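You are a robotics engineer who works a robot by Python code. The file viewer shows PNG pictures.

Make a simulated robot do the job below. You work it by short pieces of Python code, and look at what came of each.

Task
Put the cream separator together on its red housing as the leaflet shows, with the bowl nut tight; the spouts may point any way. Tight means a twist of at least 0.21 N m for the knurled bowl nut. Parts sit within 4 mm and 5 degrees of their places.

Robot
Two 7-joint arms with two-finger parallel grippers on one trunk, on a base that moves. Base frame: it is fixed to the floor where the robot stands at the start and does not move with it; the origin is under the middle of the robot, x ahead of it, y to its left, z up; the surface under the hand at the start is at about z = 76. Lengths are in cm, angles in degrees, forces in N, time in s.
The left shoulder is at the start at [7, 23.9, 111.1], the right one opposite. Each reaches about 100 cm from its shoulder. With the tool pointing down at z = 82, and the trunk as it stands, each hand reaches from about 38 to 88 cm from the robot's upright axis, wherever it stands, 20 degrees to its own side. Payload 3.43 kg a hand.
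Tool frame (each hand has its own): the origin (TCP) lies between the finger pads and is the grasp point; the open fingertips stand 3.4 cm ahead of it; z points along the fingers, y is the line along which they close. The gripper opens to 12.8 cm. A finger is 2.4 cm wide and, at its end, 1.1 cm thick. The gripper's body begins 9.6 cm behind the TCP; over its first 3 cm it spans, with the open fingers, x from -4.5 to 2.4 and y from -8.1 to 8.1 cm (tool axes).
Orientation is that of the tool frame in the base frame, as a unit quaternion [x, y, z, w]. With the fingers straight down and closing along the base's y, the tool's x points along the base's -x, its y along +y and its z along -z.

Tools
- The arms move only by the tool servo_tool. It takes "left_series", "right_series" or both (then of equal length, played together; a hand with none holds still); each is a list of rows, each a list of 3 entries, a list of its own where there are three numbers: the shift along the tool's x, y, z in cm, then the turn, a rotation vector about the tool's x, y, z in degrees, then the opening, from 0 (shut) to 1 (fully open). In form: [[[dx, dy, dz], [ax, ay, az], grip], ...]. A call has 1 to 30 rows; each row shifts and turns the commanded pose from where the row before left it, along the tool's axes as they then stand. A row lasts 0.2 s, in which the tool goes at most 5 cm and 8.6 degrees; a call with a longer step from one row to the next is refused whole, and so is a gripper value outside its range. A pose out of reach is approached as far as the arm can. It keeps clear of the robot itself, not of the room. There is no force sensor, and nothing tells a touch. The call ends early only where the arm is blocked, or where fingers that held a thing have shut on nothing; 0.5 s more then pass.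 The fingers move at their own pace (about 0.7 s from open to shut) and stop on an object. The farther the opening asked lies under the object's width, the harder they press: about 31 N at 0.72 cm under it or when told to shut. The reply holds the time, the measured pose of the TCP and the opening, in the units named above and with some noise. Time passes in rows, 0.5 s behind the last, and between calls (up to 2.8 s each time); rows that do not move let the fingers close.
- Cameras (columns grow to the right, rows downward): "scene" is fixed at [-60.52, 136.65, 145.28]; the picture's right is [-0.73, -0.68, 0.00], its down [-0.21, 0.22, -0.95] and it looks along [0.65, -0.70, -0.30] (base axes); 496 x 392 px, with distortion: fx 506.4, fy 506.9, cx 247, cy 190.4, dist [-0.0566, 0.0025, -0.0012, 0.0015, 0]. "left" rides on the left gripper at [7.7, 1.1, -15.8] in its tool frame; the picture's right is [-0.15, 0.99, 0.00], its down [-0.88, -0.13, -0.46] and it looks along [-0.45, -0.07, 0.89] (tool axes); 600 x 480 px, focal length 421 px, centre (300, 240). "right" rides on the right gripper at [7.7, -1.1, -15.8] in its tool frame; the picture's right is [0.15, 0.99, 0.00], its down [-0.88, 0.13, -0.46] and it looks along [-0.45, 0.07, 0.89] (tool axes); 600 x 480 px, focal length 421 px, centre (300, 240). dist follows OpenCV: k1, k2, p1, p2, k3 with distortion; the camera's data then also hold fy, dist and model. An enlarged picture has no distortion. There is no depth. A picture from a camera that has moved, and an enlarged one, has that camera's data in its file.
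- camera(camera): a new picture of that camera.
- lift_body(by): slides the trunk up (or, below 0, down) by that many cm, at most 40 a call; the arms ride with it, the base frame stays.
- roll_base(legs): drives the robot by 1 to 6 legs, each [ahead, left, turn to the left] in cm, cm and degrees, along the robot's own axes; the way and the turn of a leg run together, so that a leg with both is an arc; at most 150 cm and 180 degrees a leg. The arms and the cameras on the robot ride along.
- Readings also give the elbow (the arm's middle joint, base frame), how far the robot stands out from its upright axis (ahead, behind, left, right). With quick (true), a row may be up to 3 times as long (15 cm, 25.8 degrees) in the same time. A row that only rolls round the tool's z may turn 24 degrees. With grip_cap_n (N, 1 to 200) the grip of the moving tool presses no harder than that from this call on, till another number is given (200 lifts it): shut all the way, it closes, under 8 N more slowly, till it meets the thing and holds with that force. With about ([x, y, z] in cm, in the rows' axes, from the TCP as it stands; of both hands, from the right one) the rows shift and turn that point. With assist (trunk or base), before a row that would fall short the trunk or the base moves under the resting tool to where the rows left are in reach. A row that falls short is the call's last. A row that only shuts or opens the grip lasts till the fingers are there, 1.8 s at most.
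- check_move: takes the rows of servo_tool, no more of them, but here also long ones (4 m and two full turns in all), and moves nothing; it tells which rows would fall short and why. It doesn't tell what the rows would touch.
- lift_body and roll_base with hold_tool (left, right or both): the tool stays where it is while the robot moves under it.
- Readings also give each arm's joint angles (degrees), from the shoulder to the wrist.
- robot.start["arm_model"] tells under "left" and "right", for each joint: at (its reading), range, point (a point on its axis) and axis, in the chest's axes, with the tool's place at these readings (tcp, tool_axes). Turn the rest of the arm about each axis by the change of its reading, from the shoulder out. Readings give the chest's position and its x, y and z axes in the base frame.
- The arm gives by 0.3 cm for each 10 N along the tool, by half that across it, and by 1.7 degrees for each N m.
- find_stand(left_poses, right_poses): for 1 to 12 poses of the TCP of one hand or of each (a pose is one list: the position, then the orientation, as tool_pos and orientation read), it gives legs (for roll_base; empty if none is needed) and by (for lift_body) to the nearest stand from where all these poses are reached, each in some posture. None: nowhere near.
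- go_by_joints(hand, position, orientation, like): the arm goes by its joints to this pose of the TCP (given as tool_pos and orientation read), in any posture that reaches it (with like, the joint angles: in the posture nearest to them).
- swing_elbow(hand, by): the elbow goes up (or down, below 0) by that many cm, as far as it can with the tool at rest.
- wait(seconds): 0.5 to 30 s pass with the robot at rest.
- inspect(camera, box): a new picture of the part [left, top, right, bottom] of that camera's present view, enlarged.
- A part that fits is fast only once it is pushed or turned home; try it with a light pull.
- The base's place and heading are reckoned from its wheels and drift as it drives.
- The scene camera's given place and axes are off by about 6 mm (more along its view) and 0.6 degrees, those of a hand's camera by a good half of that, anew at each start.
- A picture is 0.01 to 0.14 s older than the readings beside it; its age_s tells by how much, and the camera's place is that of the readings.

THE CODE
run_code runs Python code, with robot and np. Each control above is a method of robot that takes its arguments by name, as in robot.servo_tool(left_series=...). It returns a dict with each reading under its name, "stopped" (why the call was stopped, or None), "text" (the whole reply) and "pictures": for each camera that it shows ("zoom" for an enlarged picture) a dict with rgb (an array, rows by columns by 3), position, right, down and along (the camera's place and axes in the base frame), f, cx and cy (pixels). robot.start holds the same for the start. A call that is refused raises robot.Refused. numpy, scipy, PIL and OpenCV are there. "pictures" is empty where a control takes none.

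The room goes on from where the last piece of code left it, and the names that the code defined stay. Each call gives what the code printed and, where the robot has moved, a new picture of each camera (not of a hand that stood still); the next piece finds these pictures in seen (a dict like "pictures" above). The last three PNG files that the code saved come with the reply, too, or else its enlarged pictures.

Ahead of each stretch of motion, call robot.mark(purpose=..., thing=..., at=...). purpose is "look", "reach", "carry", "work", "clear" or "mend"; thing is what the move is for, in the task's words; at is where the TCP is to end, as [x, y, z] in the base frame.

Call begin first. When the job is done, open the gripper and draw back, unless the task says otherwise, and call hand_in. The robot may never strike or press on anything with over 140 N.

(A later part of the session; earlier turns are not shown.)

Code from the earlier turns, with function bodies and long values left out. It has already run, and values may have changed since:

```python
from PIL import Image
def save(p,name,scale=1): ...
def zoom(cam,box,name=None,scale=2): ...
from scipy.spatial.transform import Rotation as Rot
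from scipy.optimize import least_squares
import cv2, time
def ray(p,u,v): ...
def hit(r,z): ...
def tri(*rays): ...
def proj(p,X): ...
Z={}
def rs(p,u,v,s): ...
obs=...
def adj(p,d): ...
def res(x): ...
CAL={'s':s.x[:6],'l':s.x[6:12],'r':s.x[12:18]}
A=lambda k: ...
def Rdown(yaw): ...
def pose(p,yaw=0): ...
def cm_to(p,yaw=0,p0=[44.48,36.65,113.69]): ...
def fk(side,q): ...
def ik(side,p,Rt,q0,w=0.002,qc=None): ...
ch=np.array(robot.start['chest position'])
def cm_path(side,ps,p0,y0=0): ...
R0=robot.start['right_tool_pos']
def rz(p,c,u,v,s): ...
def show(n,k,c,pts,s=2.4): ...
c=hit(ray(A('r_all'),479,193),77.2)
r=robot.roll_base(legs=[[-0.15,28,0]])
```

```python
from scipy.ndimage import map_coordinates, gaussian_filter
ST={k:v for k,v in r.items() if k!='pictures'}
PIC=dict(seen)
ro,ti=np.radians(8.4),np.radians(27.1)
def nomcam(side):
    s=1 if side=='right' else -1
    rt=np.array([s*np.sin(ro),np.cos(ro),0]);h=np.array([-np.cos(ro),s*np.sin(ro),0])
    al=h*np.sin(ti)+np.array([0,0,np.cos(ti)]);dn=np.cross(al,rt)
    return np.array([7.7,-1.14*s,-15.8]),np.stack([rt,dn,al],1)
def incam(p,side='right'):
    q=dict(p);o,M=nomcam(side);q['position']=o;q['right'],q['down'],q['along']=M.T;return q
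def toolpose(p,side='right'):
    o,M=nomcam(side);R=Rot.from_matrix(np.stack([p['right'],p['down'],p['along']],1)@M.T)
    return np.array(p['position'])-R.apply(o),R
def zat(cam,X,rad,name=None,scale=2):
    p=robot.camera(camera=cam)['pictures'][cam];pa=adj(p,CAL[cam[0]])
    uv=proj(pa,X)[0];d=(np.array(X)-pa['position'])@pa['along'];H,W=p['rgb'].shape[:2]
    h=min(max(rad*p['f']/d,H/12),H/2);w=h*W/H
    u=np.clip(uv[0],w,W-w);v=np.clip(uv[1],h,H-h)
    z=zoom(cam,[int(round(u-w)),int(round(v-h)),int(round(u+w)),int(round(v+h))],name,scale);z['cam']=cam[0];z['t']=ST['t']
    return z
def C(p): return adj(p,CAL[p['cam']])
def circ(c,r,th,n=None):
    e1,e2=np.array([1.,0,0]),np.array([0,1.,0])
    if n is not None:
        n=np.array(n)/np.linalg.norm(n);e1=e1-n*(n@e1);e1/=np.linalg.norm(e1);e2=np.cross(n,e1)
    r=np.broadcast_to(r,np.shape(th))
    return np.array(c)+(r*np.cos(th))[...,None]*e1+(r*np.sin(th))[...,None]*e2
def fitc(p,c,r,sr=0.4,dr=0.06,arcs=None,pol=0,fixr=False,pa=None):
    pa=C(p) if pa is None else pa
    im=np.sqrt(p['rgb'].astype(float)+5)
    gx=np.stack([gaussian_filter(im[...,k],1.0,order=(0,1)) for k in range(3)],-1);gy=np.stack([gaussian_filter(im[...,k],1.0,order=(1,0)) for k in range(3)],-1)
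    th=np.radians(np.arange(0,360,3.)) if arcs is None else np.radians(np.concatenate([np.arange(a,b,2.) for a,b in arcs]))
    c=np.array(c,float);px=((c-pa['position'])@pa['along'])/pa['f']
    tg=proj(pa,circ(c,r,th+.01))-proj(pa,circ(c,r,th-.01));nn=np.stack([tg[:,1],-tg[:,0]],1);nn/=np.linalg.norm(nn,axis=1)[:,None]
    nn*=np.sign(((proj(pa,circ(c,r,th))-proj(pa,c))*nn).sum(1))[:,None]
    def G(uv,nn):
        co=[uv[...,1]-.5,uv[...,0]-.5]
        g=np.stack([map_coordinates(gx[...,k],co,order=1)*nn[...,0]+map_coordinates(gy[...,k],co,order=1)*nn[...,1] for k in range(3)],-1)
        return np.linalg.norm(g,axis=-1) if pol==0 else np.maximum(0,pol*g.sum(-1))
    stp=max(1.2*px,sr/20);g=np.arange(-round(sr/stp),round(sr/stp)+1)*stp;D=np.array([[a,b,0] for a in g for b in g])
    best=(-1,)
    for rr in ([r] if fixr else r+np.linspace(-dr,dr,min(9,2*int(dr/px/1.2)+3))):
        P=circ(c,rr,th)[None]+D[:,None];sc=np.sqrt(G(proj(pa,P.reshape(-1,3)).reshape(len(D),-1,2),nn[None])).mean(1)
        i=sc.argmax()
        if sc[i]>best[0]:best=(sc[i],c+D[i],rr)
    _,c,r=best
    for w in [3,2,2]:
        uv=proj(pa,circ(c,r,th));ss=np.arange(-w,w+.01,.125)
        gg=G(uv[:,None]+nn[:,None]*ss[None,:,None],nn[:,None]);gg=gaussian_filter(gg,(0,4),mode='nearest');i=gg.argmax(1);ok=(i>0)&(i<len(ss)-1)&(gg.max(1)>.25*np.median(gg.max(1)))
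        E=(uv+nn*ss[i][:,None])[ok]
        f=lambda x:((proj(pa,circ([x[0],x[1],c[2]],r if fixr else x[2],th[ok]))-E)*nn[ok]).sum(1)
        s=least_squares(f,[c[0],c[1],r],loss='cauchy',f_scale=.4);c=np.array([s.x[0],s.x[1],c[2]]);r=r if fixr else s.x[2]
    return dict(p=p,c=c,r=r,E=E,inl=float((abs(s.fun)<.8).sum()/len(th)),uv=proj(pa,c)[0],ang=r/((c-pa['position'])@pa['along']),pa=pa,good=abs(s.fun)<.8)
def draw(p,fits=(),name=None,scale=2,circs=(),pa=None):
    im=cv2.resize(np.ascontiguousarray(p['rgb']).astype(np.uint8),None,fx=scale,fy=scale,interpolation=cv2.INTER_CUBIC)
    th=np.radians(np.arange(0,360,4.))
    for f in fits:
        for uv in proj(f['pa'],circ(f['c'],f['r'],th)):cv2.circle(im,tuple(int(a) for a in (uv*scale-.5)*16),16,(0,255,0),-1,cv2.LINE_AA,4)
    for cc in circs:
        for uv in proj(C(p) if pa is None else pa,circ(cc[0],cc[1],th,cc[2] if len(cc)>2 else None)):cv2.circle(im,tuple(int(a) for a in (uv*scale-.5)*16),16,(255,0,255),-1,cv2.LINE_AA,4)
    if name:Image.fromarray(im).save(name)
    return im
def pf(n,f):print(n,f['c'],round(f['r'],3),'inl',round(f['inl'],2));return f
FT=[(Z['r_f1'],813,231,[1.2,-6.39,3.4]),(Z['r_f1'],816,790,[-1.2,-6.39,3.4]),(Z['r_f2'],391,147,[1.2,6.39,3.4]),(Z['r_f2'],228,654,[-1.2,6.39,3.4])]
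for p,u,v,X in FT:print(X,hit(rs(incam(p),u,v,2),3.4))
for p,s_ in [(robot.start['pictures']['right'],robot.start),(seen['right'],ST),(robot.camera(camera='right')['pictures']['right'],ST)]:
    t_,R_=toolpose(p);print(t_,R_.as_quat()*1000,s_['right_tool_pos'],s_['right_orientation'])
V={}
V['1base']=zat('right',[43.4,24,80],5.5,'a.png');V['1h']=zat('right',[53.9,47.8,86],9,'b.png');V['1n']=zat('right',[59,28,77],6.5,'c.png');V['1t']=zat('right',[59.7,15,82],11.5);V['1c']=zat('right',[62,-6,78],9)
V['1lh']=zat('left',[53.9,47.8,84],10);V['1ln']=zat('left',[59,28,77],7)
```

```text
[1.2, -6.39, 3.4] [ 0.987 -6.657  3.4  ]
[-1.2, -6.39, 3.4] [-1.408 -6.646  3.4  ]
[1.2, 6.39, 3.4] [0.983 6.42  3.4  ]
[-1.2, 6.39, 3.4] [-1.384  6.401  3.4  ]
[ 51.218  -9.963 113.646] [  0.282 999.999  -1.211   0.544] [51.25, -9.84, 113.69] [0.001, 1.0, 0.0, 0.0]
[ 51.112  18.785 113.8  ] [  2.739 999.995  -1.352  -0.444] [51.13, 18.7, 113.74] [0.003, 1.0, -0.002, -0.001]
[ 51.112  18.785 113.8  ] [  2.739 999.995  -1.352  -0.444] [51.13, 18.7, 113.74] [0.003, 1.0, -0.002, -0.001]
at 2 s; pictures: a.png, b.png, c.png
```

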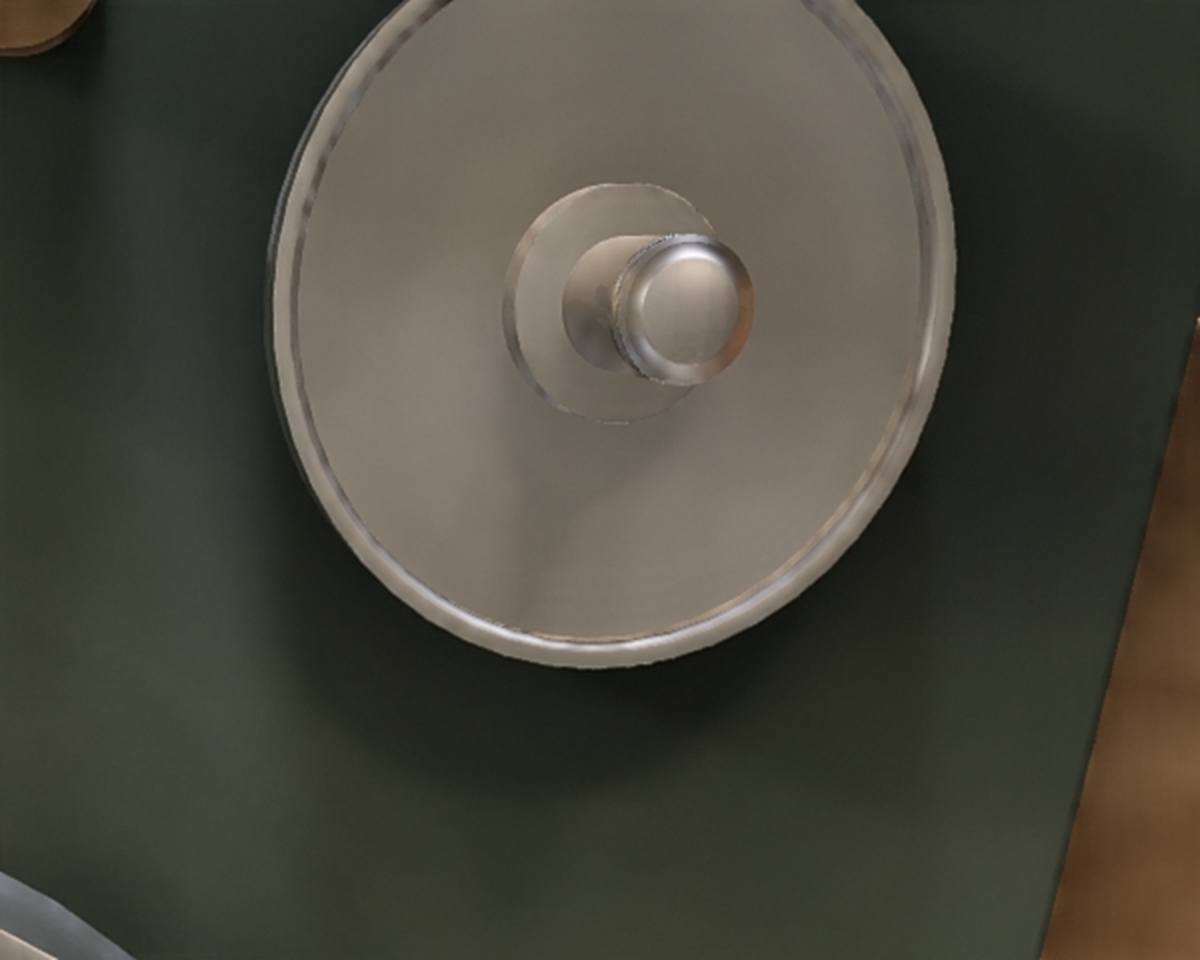

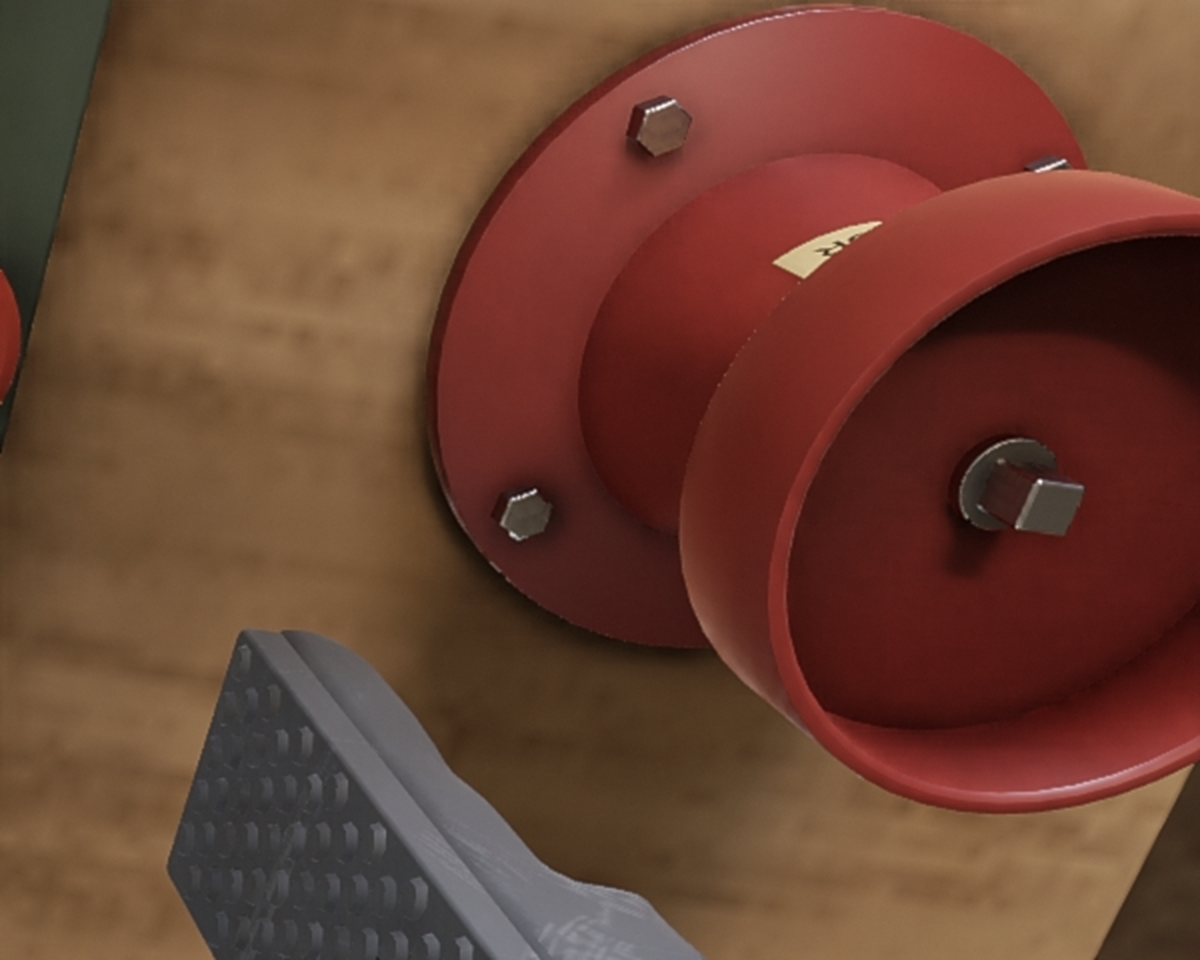

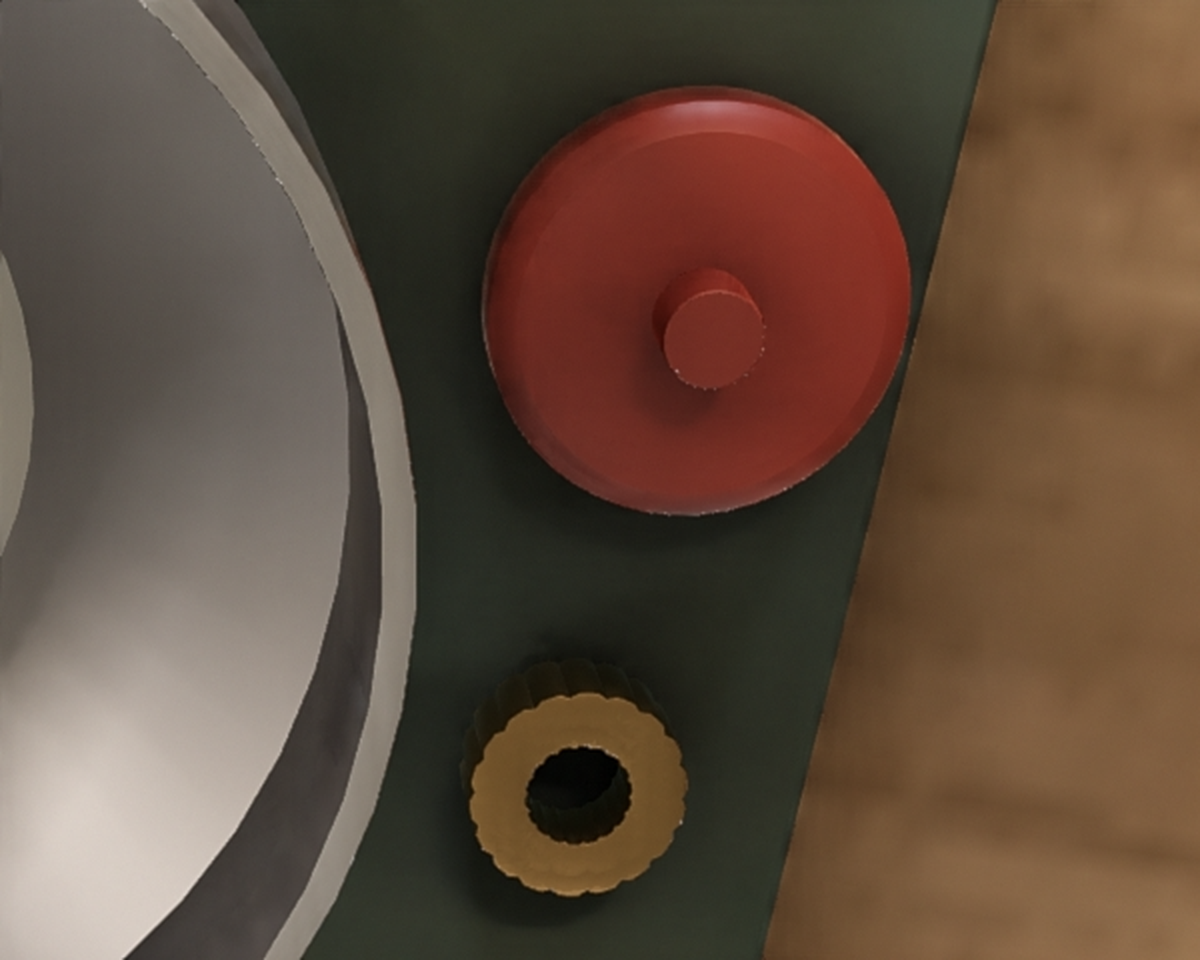

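```python
L=[]
for i in range(4):
    r=robot.wait(seconds=0.5);c=robot.camera(camera='right');p=c['pictures']['right'];t_,R_=toolpose(p)
    z=zoom('right',[310,120,430,216]);z['cam']='r'
    f=fitc(z,[56.4,28.3,77.1],2.78,sr=.7)
    print(r['t'],r['right_tool_pos'],r['right_orientation'],t_,R_.as_quat()*1000,f['uv'],f['c'],f['r'],f['inl'])
print(c.keys())
for i in range(3):
    c=robot.camera(camera='right');print(toolpose(c['pictures']['right'])[0],c['text'])
draw(z,[f],'a.png')
```

```text
2.9 [51.19, 18.51, 113.75] [0.003, 1.0, -0.001, -0.001] [ 51.096  18.547 113.648] [  3.133 999.994  -1.092  -0.655] [310.986 166.96 ] [56.461 28.61  77.1  ] 2.786553717960055 0.875
3.5 [51.19, 18.49, 113.74] [0.003, 1.0, -0.001, -0.001] [ 51.105  18.539 113.637] [  3.142 999.994  -1.034  -0.681] [311.562 167.149] [56.469 28.619 77.1  ] 2.7866964332920574 0.85
4.0 [51.19, 18.49, 113.74] [0.003, 1.0, -0.001, -0.001] [ 51.106  18.529 113.638] [  3.143 999.994  -1.034  -0.659] [311.634 167.093] [56.47  28.611 77.1  ] 2.7863203478269063 0.8583333333333333
4.5 [51.19, 18.49, 113.74] [0.003, 1.0, -0.001, -0.001] [ 51.106  18.529 113.638] [  3.143 999.994  -1.034  -0.659] [311.631 167.1  ] [56.47  28.611 77.1  ] 2.7864562502230648 0.85
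dict_keys(['stopped', 'text', 'taken', 'pictures'])
[ 51.106  18.529 113.638] taken
[ 51.106  18.529 113.638] taken
[ 51.106  18.529 113.638] taken
at 4 s; pictures: scene, a.png
```

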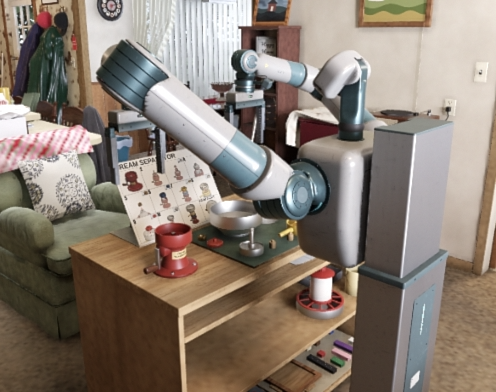

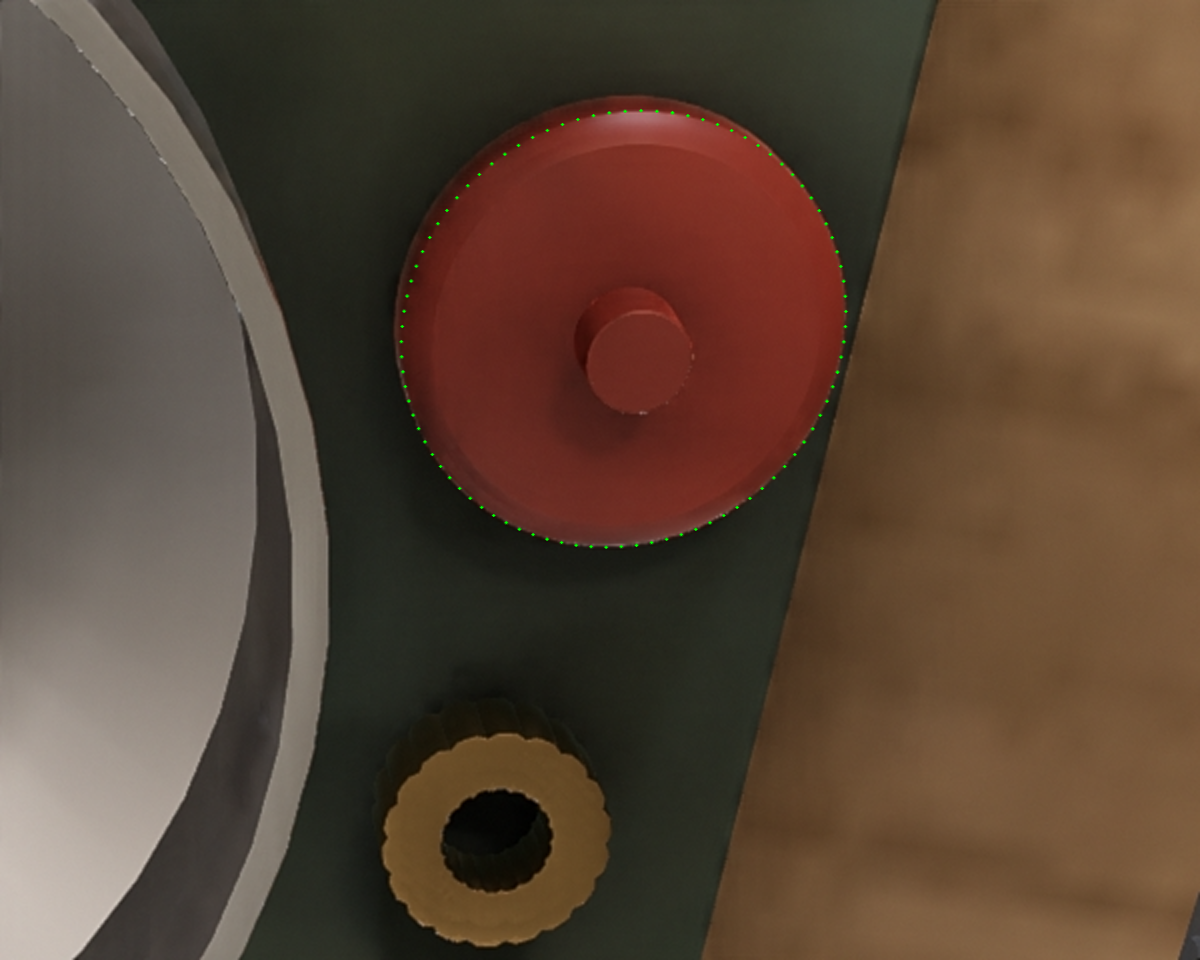

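```python
ST={k:v for k,v in r.items() if k!='pictures'}
V['1base']=zat('right',[43.4,24,80],5.5);V['1h']=zat('right',[53.9,47.8,86],9);V['1n']=zat('right',[59,28,77],6.5);V['1t']=zat('right',[59.7,15,82],11.5);V['1c']=zat('right',[62,-6,78],9)
V['1lh']=zat('left',[53.9,47.8,84],10);V['1ln']=zat('left',[59,28,77],7)
for k in Z:Z[k]['cam']=k[0];Z[k]['t']=0
f=pf('base',fitc(V['1base'],[43.4,24.2,78.85],4.0,sr=.7,pol=-1,arcs=[(-60,130)]));draw(V['1base'],[f],'a.png',circs=[([*f['c'][:2],84.9],.7)])
CMD={'right':[np.array([51.16,18.51,113.70]),Rdown(-0.35)],'left':[np.array(ST['left_tool_pos']),Rdown(-0.3)]};GR={'right':1.0,'left':1.0}
LOG={ST['t']:(ST,CMD['right'][0].copy(),CMD['right'][1])}
def path(side,wps,R1=None,g=None,rad=5,vmax=4.6,acc=1.5,vend=None,rot=(0,1),gr=(0,1),slow=None):
    p0,R0=CMD[side];R1=R0 if R1 is None else R1;g0=GR[side];g=g0 if g is None else g
    W=[p0]+[np.array(w,float) for w in wps];P=[W[0]]
    for i in range(1,len(W)-1):
        a,b=W[i-1]-W[i],W[i+1]-W[i];la,lb=np.linalg.norm(a),np.linalg.norm(b);rr=rad[i-1] if np.ndim(rad) else rad
        A_=W[i]+a/la*min(rr,la*(.5 if i>1 else .95));B_=W[i]+b/lb*min(rr,lb*(.5 if i<len(W)-2 else .95))
        P+=list(np.linspace(P[-1],A_,60)[1:]);P+=[(1-t)**2*A_+2*t*(1-t)*W[i]+t*t*B_ for t in np.linspace(0,1,40)[1:]]
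    P+=list(np.linspace(P[-1],W[-1],120)[1:]);P=np.array(P)
    s=np.r_[0,np.cumsum(np.linalg.norm(np.diff(P,axis=0),axis=1)+1e-9)];L=s[-1]
    rv=(R0.inv()*R1).as_rotvec();fr=lambda x,ab:np.clip((x/L-ab[0])/(ab[1]-ab[0]),0,1)
    v=np.minimum(vmax,np.minimum(np.sqrt(2*acc*s+.02),np.sqrt(2*acc*(L-s)+.02)))
    dg=np.degrees(np.linalg.norm(rv))/(L*(rot[1]-rot[0]))
    if dg>1e-6:v=np.where((s/L>=rot[0]-.01)&(s/L<=rot[1]+.01),np.minimum(v,8.2/dg),v)
    if vend:v=np.minimum(v,np.sqrt(vend[1]**2+2*acc*np.maximum(0,L-s-vend[0])))
    if slow:v=np.minimum(v,np.sqrt(slow[1]**2+2*acc*np.maximum(0,s-slow[0])))
    T=np.r_[0,np.cumsum(np.diff(s)/((v[1:]+v[:-1])/2))];n=int(np.ceil(T[-1]))
    ss=np.interp(np.linspace(0,T[-1],n+1)[1:],T,s)
    return [(np.array([np.interp(x,s,P[:,k]) for k in range(3)]),R0*Rot.from_rotvec(rv*fr(x,rot)),g0+(g-g0)*fr(x,gr)) for x in ss]
def torows(side,Q):
    p,R=CMD[side];rows=[]
    for p1,R1,g in Q:
        rows.append([[float(a) for a in R.inv().apply(p1-p)],[float(a) for a in np.degrees((R.inv()*R1).as_rotvec())],float(np.clip(g,0,1))]);p,R=p1,R1
    return rows
def rep(r):
    global ST
    ST={k:v for k,v in r.items() if k!='pictures'};p,R=CMD['right'];LOG[ST['t']]=(ST,p.copy(),R)
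    e=np.degrees((Rot.from_quat(r['right_orientation'])*R.inv()).as_rotvec())
    print('t',r['t'],'stop',r['stopped'],'cmd',p.round(2),'err',(np.array(r['right_tool_pos'])-p).round(2),'rot',e.round(2),'w',r['right_width'],'J',r['right_joint angles'],'chest',r['chest position'])
    if 'right' in r['pictures']:
        t_,R_=toolpose(r['pictures']['right']);print('    by camera: err',(t_-p).round(2),np.degrees((R_*R.inv()).as_rotvec()).round(2))
    if r['stopped'] or 'short' in r['text']:print(r['text'])
def go(Q,QL=None,check=False,**kw):
    if QL is not None:
        n=max(len(Q),len(QL));Q=Q+[Q[-1]]*(n-len(Q));QL=QL+[QL[-1]]*(n-len(QL))
    if check:
        k=int(np.ceil(len(Q)/29));a={'right_series':torows('right',Q[::-1][::k][::-1])}
        if QL:a['left_series']=torows('left',QL[::-1][::k][::-1])
        t=robot.check_move(**a)['text'];print(len(Q),t);return 'every row' in t
    for i in range(0,len(Q),30):
        q=Q[i:i+30];a={'right_series':torows('right',q)}
        if QL:a['left_series']=torows('left',QL[i:i+30])
        r=robot.servo_tool(**a,**kw);CMD['right']=list(q[-1][:2]);GR['right']=q[-1][2]
        if QL:l=QL[i:i+30][-1];CMD['left']=list(l[:2]);GR['left']=l[2]
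        rep(r)
        if r['stopped']:raise RuntimeError(r['stopped'])
    return r
def grip(g,**kw): return go([(CMD['right'][0],CMD['right'][1],g)],**kw)
RL=Rot.from_euler('z',-20,degrees=True)*Rot.from_euler('x',-58,degrees=True)*Rdown(0)
camL=np.array([54,90,119.]);pL=camL-RL.apply(nomcam('left')[0]);print(pL)
M=RL.as_matrix()@nomcam('left')[1];print(proj(dict(position=camL,right=M[:,0],down=M[:,1],along=M[:,2],f=421,cx=300,cy=240),[[54,48,88],[54,48,96],[54,48,108]]))
q,e=ik('left',pL-ST['chest position'],RL,np.array(ST['left_joint angles']));print(q,e,fk('left',q)[2][3]+ST['chest position'])
QL=path('left',[pL],RL);Q=path('right',[[43.45,24.3,98],[43.45,24.3,91]],Rdown(40),g=4/12.8,rot=(0,.85))
go(Q,QL,check=True)
```

```text
base [43.365 24.189 78.85 ] 4.0 inl 1.0
[ 56.446  74.208 111.594]
[[361.781 150.202]
 [306.28  168.971]
 [206.656 202.662]]
[ -60.321  123.051   55.178   56.772  164.    -111.578  -12.716] 0.0021652075407086746 [ 30.037  87.073 122.369]
9 every row is in reach
at 4 s; pictures: scene, a.png
```

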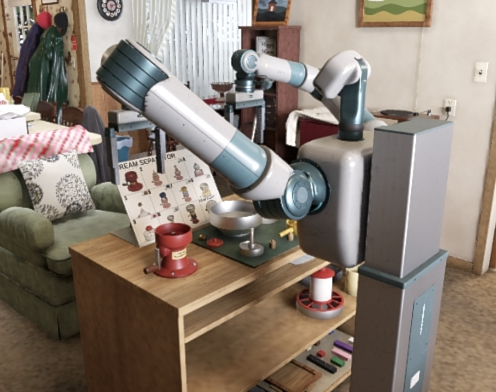

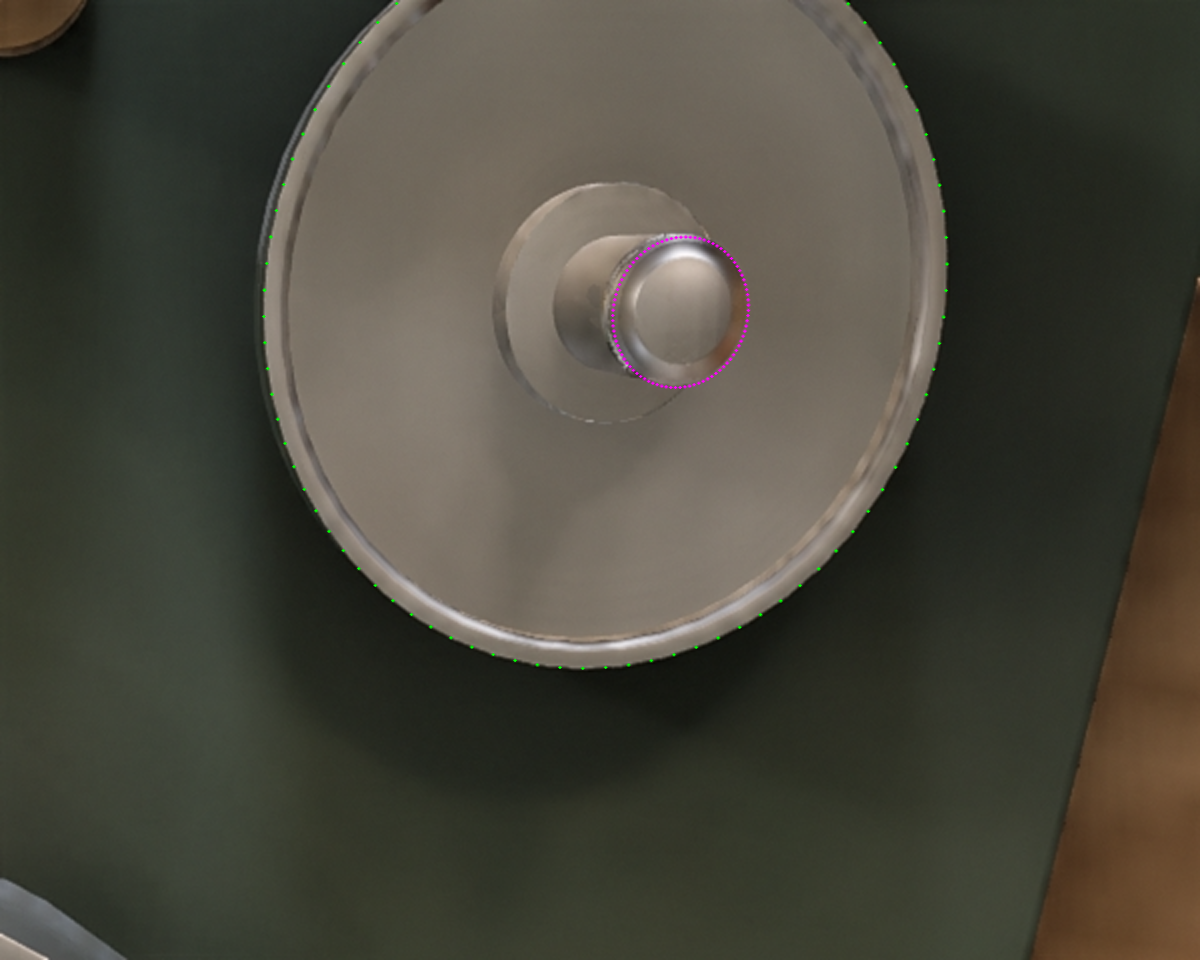

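```python
def segd(a,b,c,d):
    P=np.linspace(a,b,60);Q_=np.linspace(c,d,200);return np.linalg.norm(P[:,None]-Q_[None],axis=2).min()
ch=np.array(ST['chest position'])
for camL,yw,tl in [([44,88,121],-8,-55),([40,88,122],0,-54),([44,86,124],-10,-50),([47,86,125],-14,-50),([40,86,125],0,-50)]:
    RL=Rot.from_euler('z',yw,degrees=True)*Rot.from_euler('x',tl,degrees=True)*Rdown(0);pL=np.array(camL)-RL.apply(nomcam('left')[0])
    q=np.array(ST['left_joint angles'])
    for p,R,g in path('left',[pL],RL):q,e=ik('left',p-ch,R,q)
    P=fk('left',q)[2]+ch;M=RL.as_matrix()@nomcam('left')[1]
    print(pL.round(1),q.round(0),P[3].round(0),[round(segd(P[1],P[3],[-60.5,136.6,145.3],[54,48,z_]),1) for z_ in (96,108)],proj(dict(position=camL,right=M[:,0],down=M[:,1],along=M[:,2],f=421,cx=300,cy=240),[[54,48,88],[54,48,108]]).round(0).ravel(),'tip',(pL+RL.apply([0,-7.5,3.4])).round(0))
```

```text
[ 49.7  73.5 112.9] [-34. 111.  36.  82. 162. -95.  -0.] [ 19.  92. 124.] [np.float64(6.2), np.float64(1.2)] [360. 159. 211. 214.] tip [ 49.  66. 117.]
[ 47.7  74.5 113.6] [-23. 105.  32.  88. 157. -91.  10.] [ 14.  94. 122.] [np.float64(4.0), np.float64(3.2)] [348. 144. 203. 195.] tip [ 48.  67. 118.]
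[ 49.4  72.  114.7] [-32. 113.  37.  83. 160. -95.   2.] [ 19.  91. 126.] [np.float64(7.4), np.float64(0.2)] [357. 166. 217. 227.] tip [ 48.  65. 118.]
[ 51.4  71.7 115.7] [-37. 118.  40.  77. 162. -99.  -2.] [ 22.  89. 127.] [np.float64(8.8), np.float64(1.5)] [365. 161. 228. 220.] tip [ 50.  64. 119.]
[ 47.7  73.2 115.7] [-21. 107.  33.  89. 156. -91.  14.] [ 15.  93. 124.] [np.float64(5.4), np.float64(1.7)] [347. 143. 209. 196.] tip [ 48.  66. 119.]
at 4 s; pictures: none, as the robot has not moved
```

```python
RL=Rot.from_euler('z',-14,degrees=True)*Rot.from_euler('x',-51,degrees=True)*Rdown(0);pL=np.array([47,88,126])-RL.apply(nomcam('left')[0])
QL=path('left',[pL],RL);Q=path('right',[[43.45,24.25,98],[43.45,24.25,91]],Rdown(40),g=4.5/12.8,rot=(0,.85))
if go(Q,QL,check=True):
    robot.mark(purpose='reach',thing='bowl base',at=[43.4,24.2,83.7])
    r=go(Q,QL);print(r['text'])
```

```text
9 every row is in reach
t 7.4 stop None cmd [43.45 24.25 91.  ] err [-0.22 -0.13  0.22] rot [ 0.04 -0.11  0.09] w 4.48 J [96.9, 23.5, -90.7, 126.8, -84.0, 87.9, -117.2] chest [0.43, 28.9, 111.0]
t: 7.4
left_tool_pos: [51.2, 73.37, 116.99]
left_orientation: [0.109, 0.895, -0.429, -0.051]
left_width: 12.78
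left_joint angles: [-34.9, 117.6, 38.5, 74.4, 162.9, -102.4, -2.5]
left_elbow: [21.88, 89.18, 127.29]
right_tool_pos: [43.23, 24.12, 91.22]
right_orientation: [-0.343, 0.94, 0.0, 0.001]
right_width: 4.48
right_joint angles: [96.9, 23.5, -90.7, 126.8, -84.0, 87.9, -117.2]
right_elbow: [46.98, -9.9, 115.76]
left joints allow a turn about the tool's z of: [180.0, -170.0]
right joints allow a turn about the tool's z of: [290.0, -50.0]
trunk travel left (down, up): [-59.1, 34.9]
robot x, y, heading: [0.05, 28.68, -0.2]
stands out: [60.3, 29.9, 70.3, 44.2]
chest position: [0.43, 28.9, 111.0]
chest axes: [[1.0, -0.0052, -0.0036], [0.0052, 1.0, -0.0016], [0.0036, 0.0016, 1.0]]
at 7 s; pictures: scene, right, left
```

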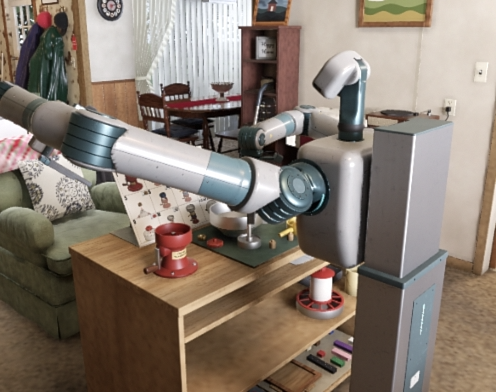

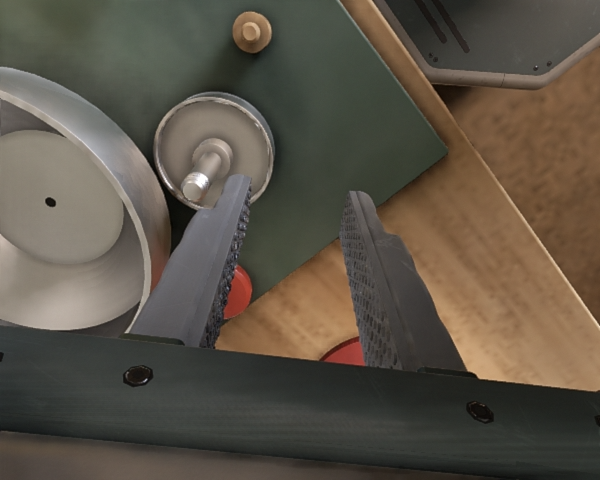

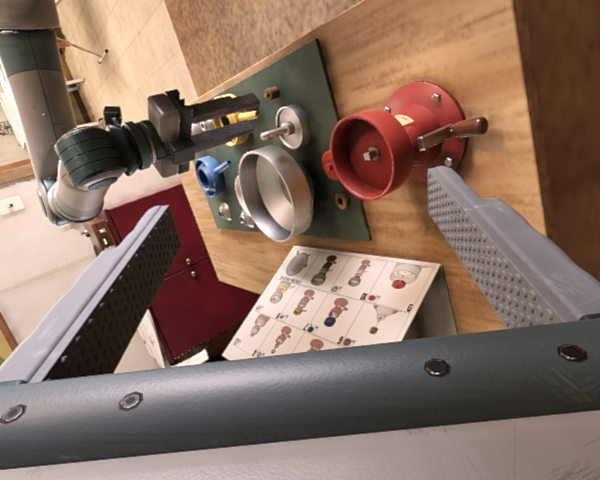

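```python
for k in ['right','left']:
    p=seen[k];print({a:b for a,b in p.items() if a!='rgb'},toolpose(p,k)[0],proj(p,[[43.37,24.19,85.1],[43.23,24.12,87.8],[53.9,47.8,87.4]]))
p=robot.camera(camera='right')['pictures']['right'];save(p,'a.png');print(toolpose(p)[0],proj(p,[[43.37,24.19,85.1]]))
zoom('scene',[205,200,288,266],'b.png',2)
```

```text
{'position': array([ 37.96,  18.27, 107.  ]), 'right': array([-0.749,  0.662, -0.003]), 'down': array([0.588, 0.667, 0.458]), 'along': array([ 0.305,  0.341, -0.889]), 'f': 420.9, 'cx': 300.0, 'cy': 240.0, 'age_s': 0.043} [43.175 24.103 91.22 ] [[298.767 187.309]
 [299.647 203.559]
 [399.737 501.31 ]]
{'position': array([ 46.99,  88.13, 125.93]), 'right': array([ 0.292,  0.566, -0.771]), 'down': array([0.919, 0.056, 0.389]), 'along': array([ 0.264, -0.822, -0.504]), 'f': 420.9, 'cx': 300.0, 'cy': 240.0, 'age_s': 0.037} [ 51.393  73.632 116.949] [[266.226 106.898]
 [252.748 109.837]
 [368.664 155.483]]
[43.175 24.103 91.22 ] [[298.767 187.309]]
at 7 s; pictures: a.png, b.png
```

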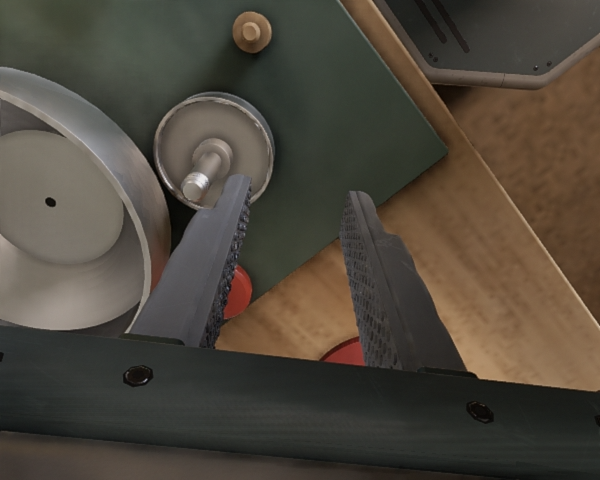

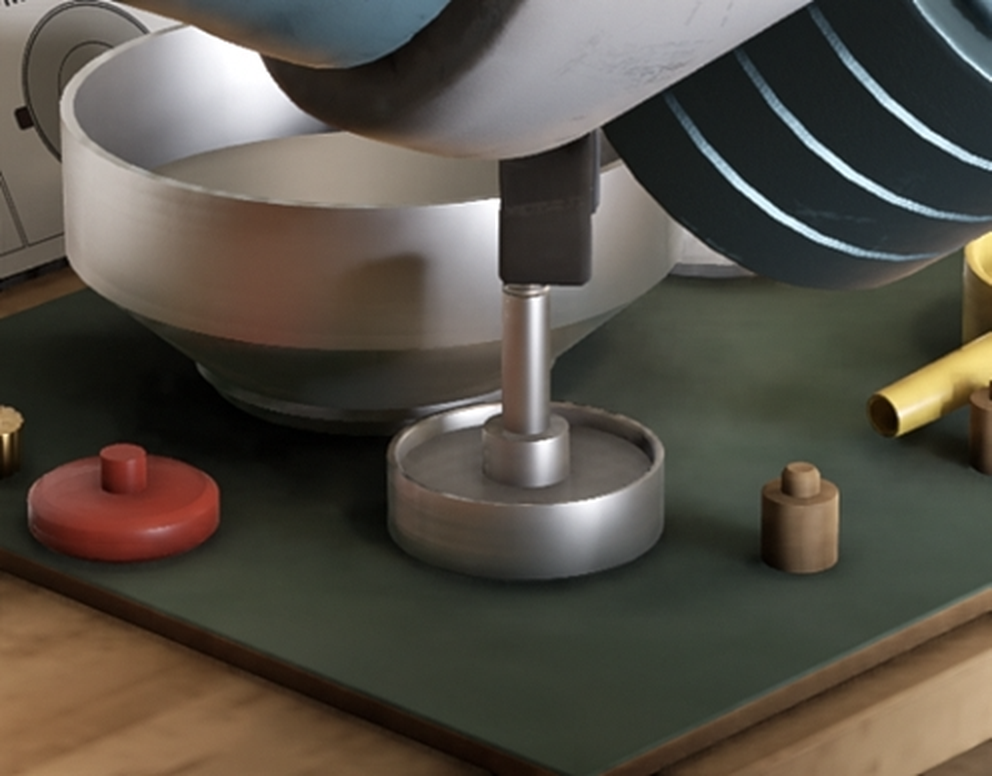

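```python
pr=seen['right'];c0=hit(ray(adj(pr,CAL['r']),213,153),78.85);print(c0)
V['2base']=zat('right',c0,5.5);V['2p']=zat('right',[40.7,16.6,78.5],2);V['2t']=zat('right',[58,15,80],9)
f=pf('base',fitc(V['2base'],c0,4.0,sr=.5,pol=-1));fb2=f;draw(V['2base'],[f],'a.png',circs=[([*f['c'][:2],84.9],.7),([*f['c'][:2],79.68],1.25)])
c1=hit(ray(adj(pr,CAL['r']),51,202),77.5);print(c1)
f=pf('tank',fitc(V['1t'],[59.3,15,85.45],9.5,sr=.8,pol=-1));draw(V['1t'],[f],'b.png')
V['2lh']=zat('left',[53.9,47.8,85],8,'c.png');V['2lb']=zat('left',[46,22,83],9);V['2ln']=zat('left',[60,28,78],6)
```

```text
[47.558 20.364 78.85 ]
base [47.839 20.672 78.85 ] 4.04 inl 0.84
[59.818 14.998 77.5  ]
tank [59.409 14.88  85.45 ] 9.589 inl 0.99
at 7 s; pictures: a.png, b.png, c.png
```

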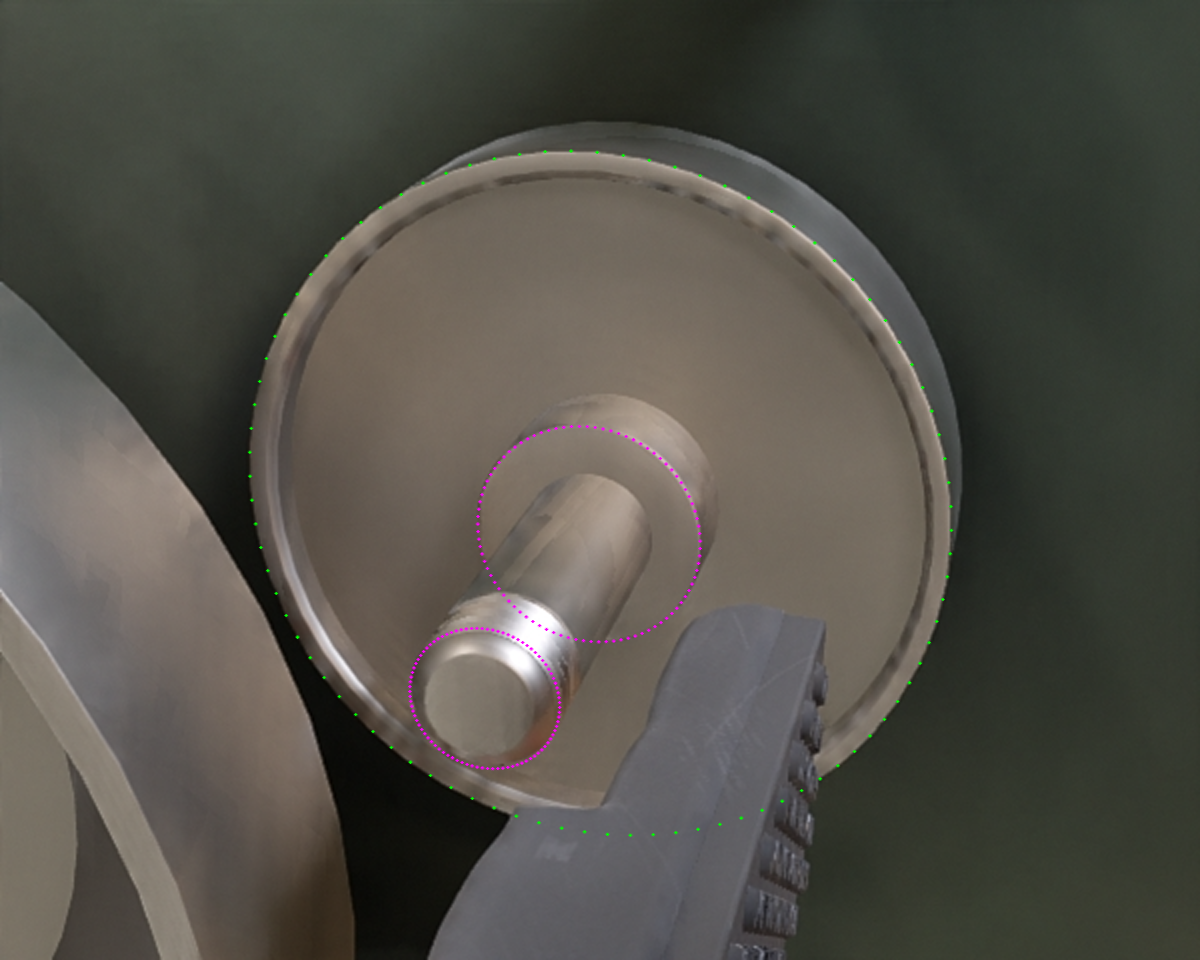

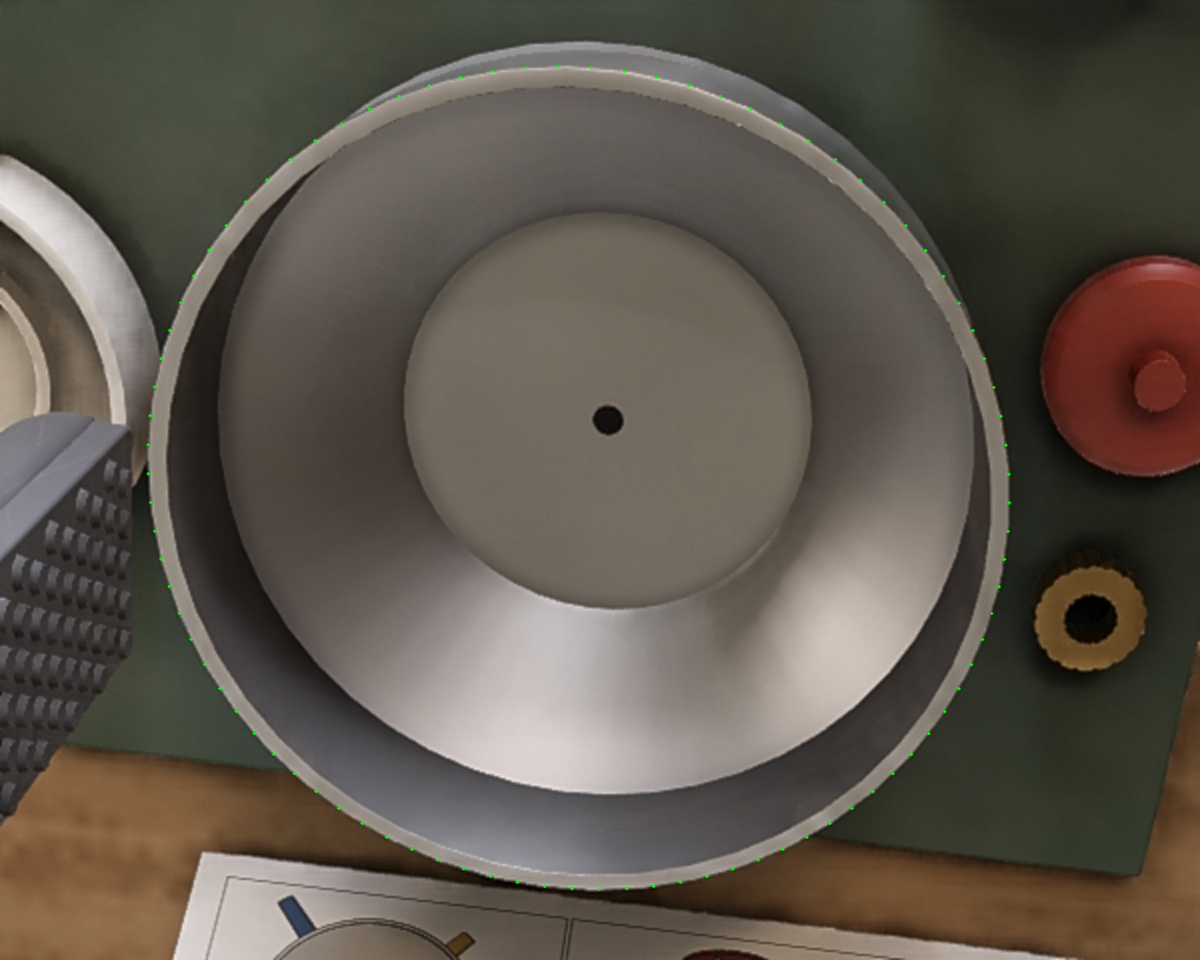

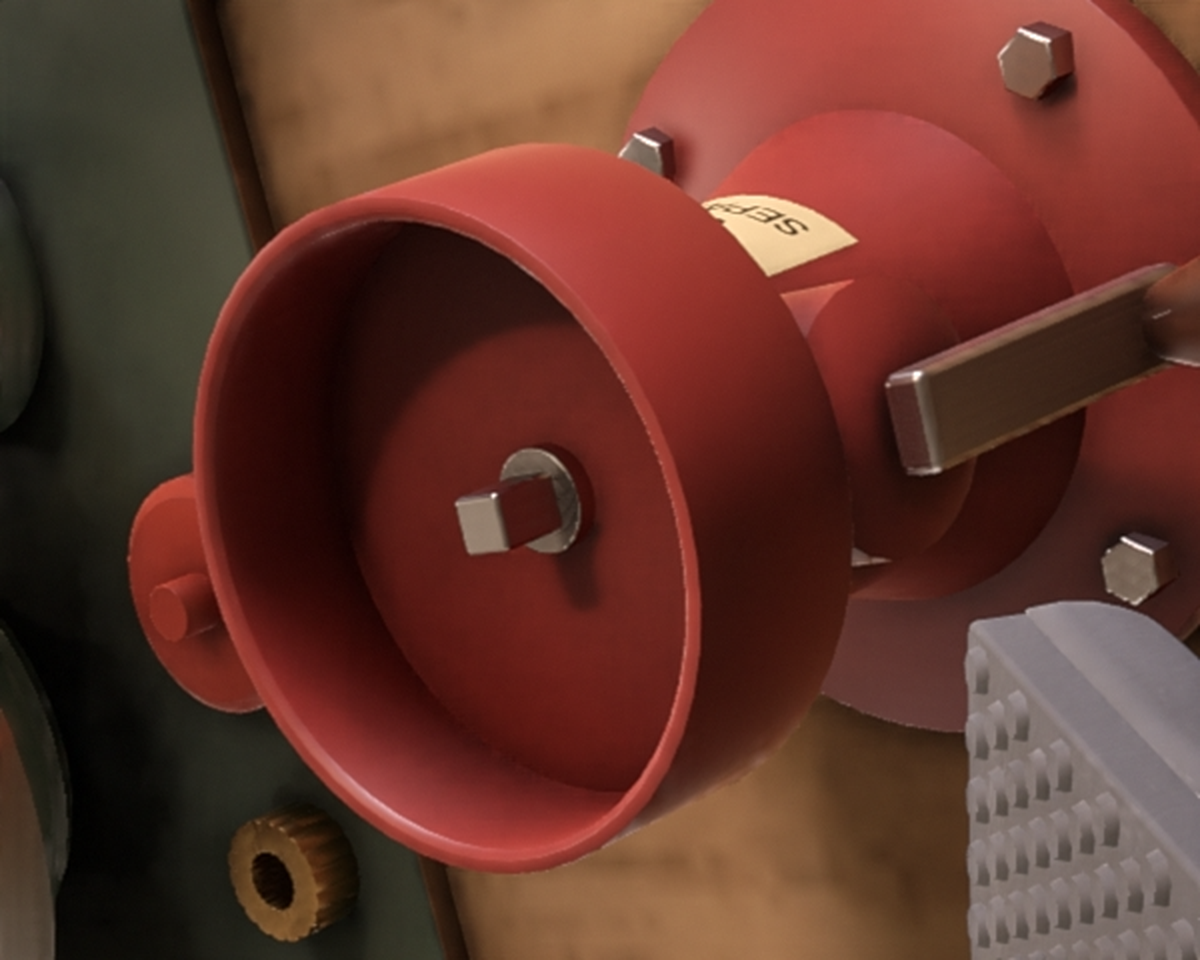

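```python
LOG[0]=(robot.start,None,None)
def tp(p):
    side={'r':'right','l':'left'}[p['cam']];t_,R_=toolpose(p,side);S=LOG[p['t']][0]
    R2=Rot.from_quat(S[side+'_orientation'])
    return (t_+np.array(S[side+'_tool_pos']))/2,R_*Rot.from_rotvec(.4*(R_.inv()*R2).as_rotvec())
def base_p(p):
    q={k:p[k] for k in ['position','right','down','along','f','cx','cy']}
    if p['cam']=='s':return q
    t_,R_=tp(p);o,M=nomcam({'r':'right','l':'left'}[p['cam']])
    q['position']=t_+R_.apply(o);q['right'],q['down'],q['along']=(R_.as_matrix()@M).T;return q
def C(p): return adj(base_p(p),CAL[p['cam']])
OBS=[]
def ob(p,name,uv,sig=.7,ang=None):OBS.append(dict(p=base_p(p),cam=p['cam'],t=p['t'],n=name,uv=np.array(uv,float),sig=sig,ang=ang))
def obf(name,f,sig=.4):
    pf(name,f)
    if f['inl']>.5:ob(f['p'],name,f['uv'],sig,f['ang'])
    return f
ren={'stub':'H.stub','spindle':'B0.top','nut':'N.top','float':'F.knob','peg1':'P1.top','peg2':'P2.top','yellow':'Y.hole','blue':'U.hole','disc':'D1.hole','bolt':'b1.t','bolt2':'b2.t','chole':'C.hole'}
for n,l in obs.items():
    for k,u,v in l:
        s_=2.4 if k[0]=='s' else 2;ob(Z[k],ren[n],[(u+.5)/s_,(v+.5)/s_],1.0)
for n,u,v in [('H.stub',481,523),('b1.t',1026,64),('b3.t',1130,570),('F.knob',169,612),('N.top',272,879)]:ob(V['2lh'],n,[u/2+.25,v/2+.25],1)
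ims=[]
def many(p,lst):
    fs=[obf(n,fitc(p,c,r_,**kw)) for n,c,r_,kw in lst];ims.append(draw(p,fs,scale=1))
K=dict(sr=.6)
many(V['1n'],[('N.top',[63.1,28.4,78],.69,dict(sr=.6,pol=1)),('F.edge',[56.45,28.6,77.4],2.78,K)])
many(Z['l_a'],[('N.top',[63.05,28.1,78],.69,dict(sr=.6,pol=1)),('B0.rim',[43.4,24,78.85],4,dict(sr=.4,pol=-1))])
many(V['1base'],[('B0.rim',[43.4,24.2,78.85],4,dict(sr=.5,pol=-1,arcs=[(-60,130)]))])
many(V['1t'],[('T.rim',[59.4,14.9,85.45],9.58,dict(sr=.4,pol=-1)),('T.hole',[59.5,14.9,77.5],.35,dict(sr=.6,pol=1))])
many(Z['r_t'],[('T.rim',[59.4,14.7,85.45],9.58,dict(sr=.6,pol=-1)),('T.hole',[59.5,14.9,77.5],.35,dict(sr=.6,pol=1))])
many(V['2t'],[('T.hole',[59.8,15,77.5],.35,dict(sr=.6,pol=1))])
many(V['2p'],[('P1.sh',[40.8,16.7,78.6],1.15,dict(sr=.6,pol=-1))])
many(Z['r_p'],[('P1.sh',[40.7,16.45,78.6],1.15,dict(sr=.3))])
many(Z['l_b'],[('P1.sh',[40.7,16.45,78.6],1.15,dict(sr=.3))])
many(V['1c'],[('C.hole',[60.5,-2.3,78.1],.25,dict(sr=.6,pol=1)),('D1.hole',[67.5,-13.7,78.6],.76,dict(sr=.6,pol=1))])
many(V['2base'],[('B.rim',[47.8,20.7,78.85],4.02,dict(sr=.4,pol=-1))]);ob(V['2base'],'B.top',[480/2,706/2],1)
many(Z['l_t'],[('T.rim',[59.4,14.7,85.45],9.58,dict(sr=.6,pol=-1))])
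def sheet(ims,name,nc=3):
    ims=[cv2.resize(i,ims[0].shape[1::-1]) for i in ims];ims=ims+[ims[0]*0]*(-len(ims)%nc);Image.fromarray(np.vstack([np.hstack(ims[i:i+nc]) for i in range(0,len(ims),nc)])).save(name)
sheet(ims,'a.png');save(V['1h'],'b.png',2);save(V['2lb'],'c.png',2)
```

```text
N.top [63.132 28.238 78.   ] 0.717 inl 0.97
F.edge [56.439 28.543 77.4  ] 2.773 inl 0.84
N.top [63.054 28.011 78.   ] 0.68 inl 1.0
B0.rim [43.387 23.854 78.85 ] 4.023 inl 0.96
B0.rim [43.396 24.176 78.85 ] 4.005 inl 1.0
T.rim [59.461 14.86  85.45 ] 9.599 inl 0.99
T.hole [59.617 14.836 77.5  ] 0.378 inl 1.0
T.rim [59.462 14.834 85.45 ] 9.583 inl 0.53
T.hole [59.649 15.065 77.5  ] 0.386 inl 1.0
T.hole [59.861 15.007 77.5  ] 0.389 inl 1.0
P1.sh [40.567 16.865 78.6  ] 1.106 inl 0.74
P1.sh [40.709 16.535 78.6  ] 1.094 inl 0.83
P1.sh [40.694 16.37  78.6  ] 1.101 inl 0.8
C.hole [60.431 -2.309 78.1  ] 0.28 inl 1.0
D1.hole [ 67.478 -13.79   78.6  ] 0.75 inl 0.89
B.rim [47.854 20.683 78.85 ] 4.039 inl 0.84
T.rim [59.451 14.596 85.45 ] 9.569 inl 0.68
at 7 s; pictures: a.png, b.png, c.png
```

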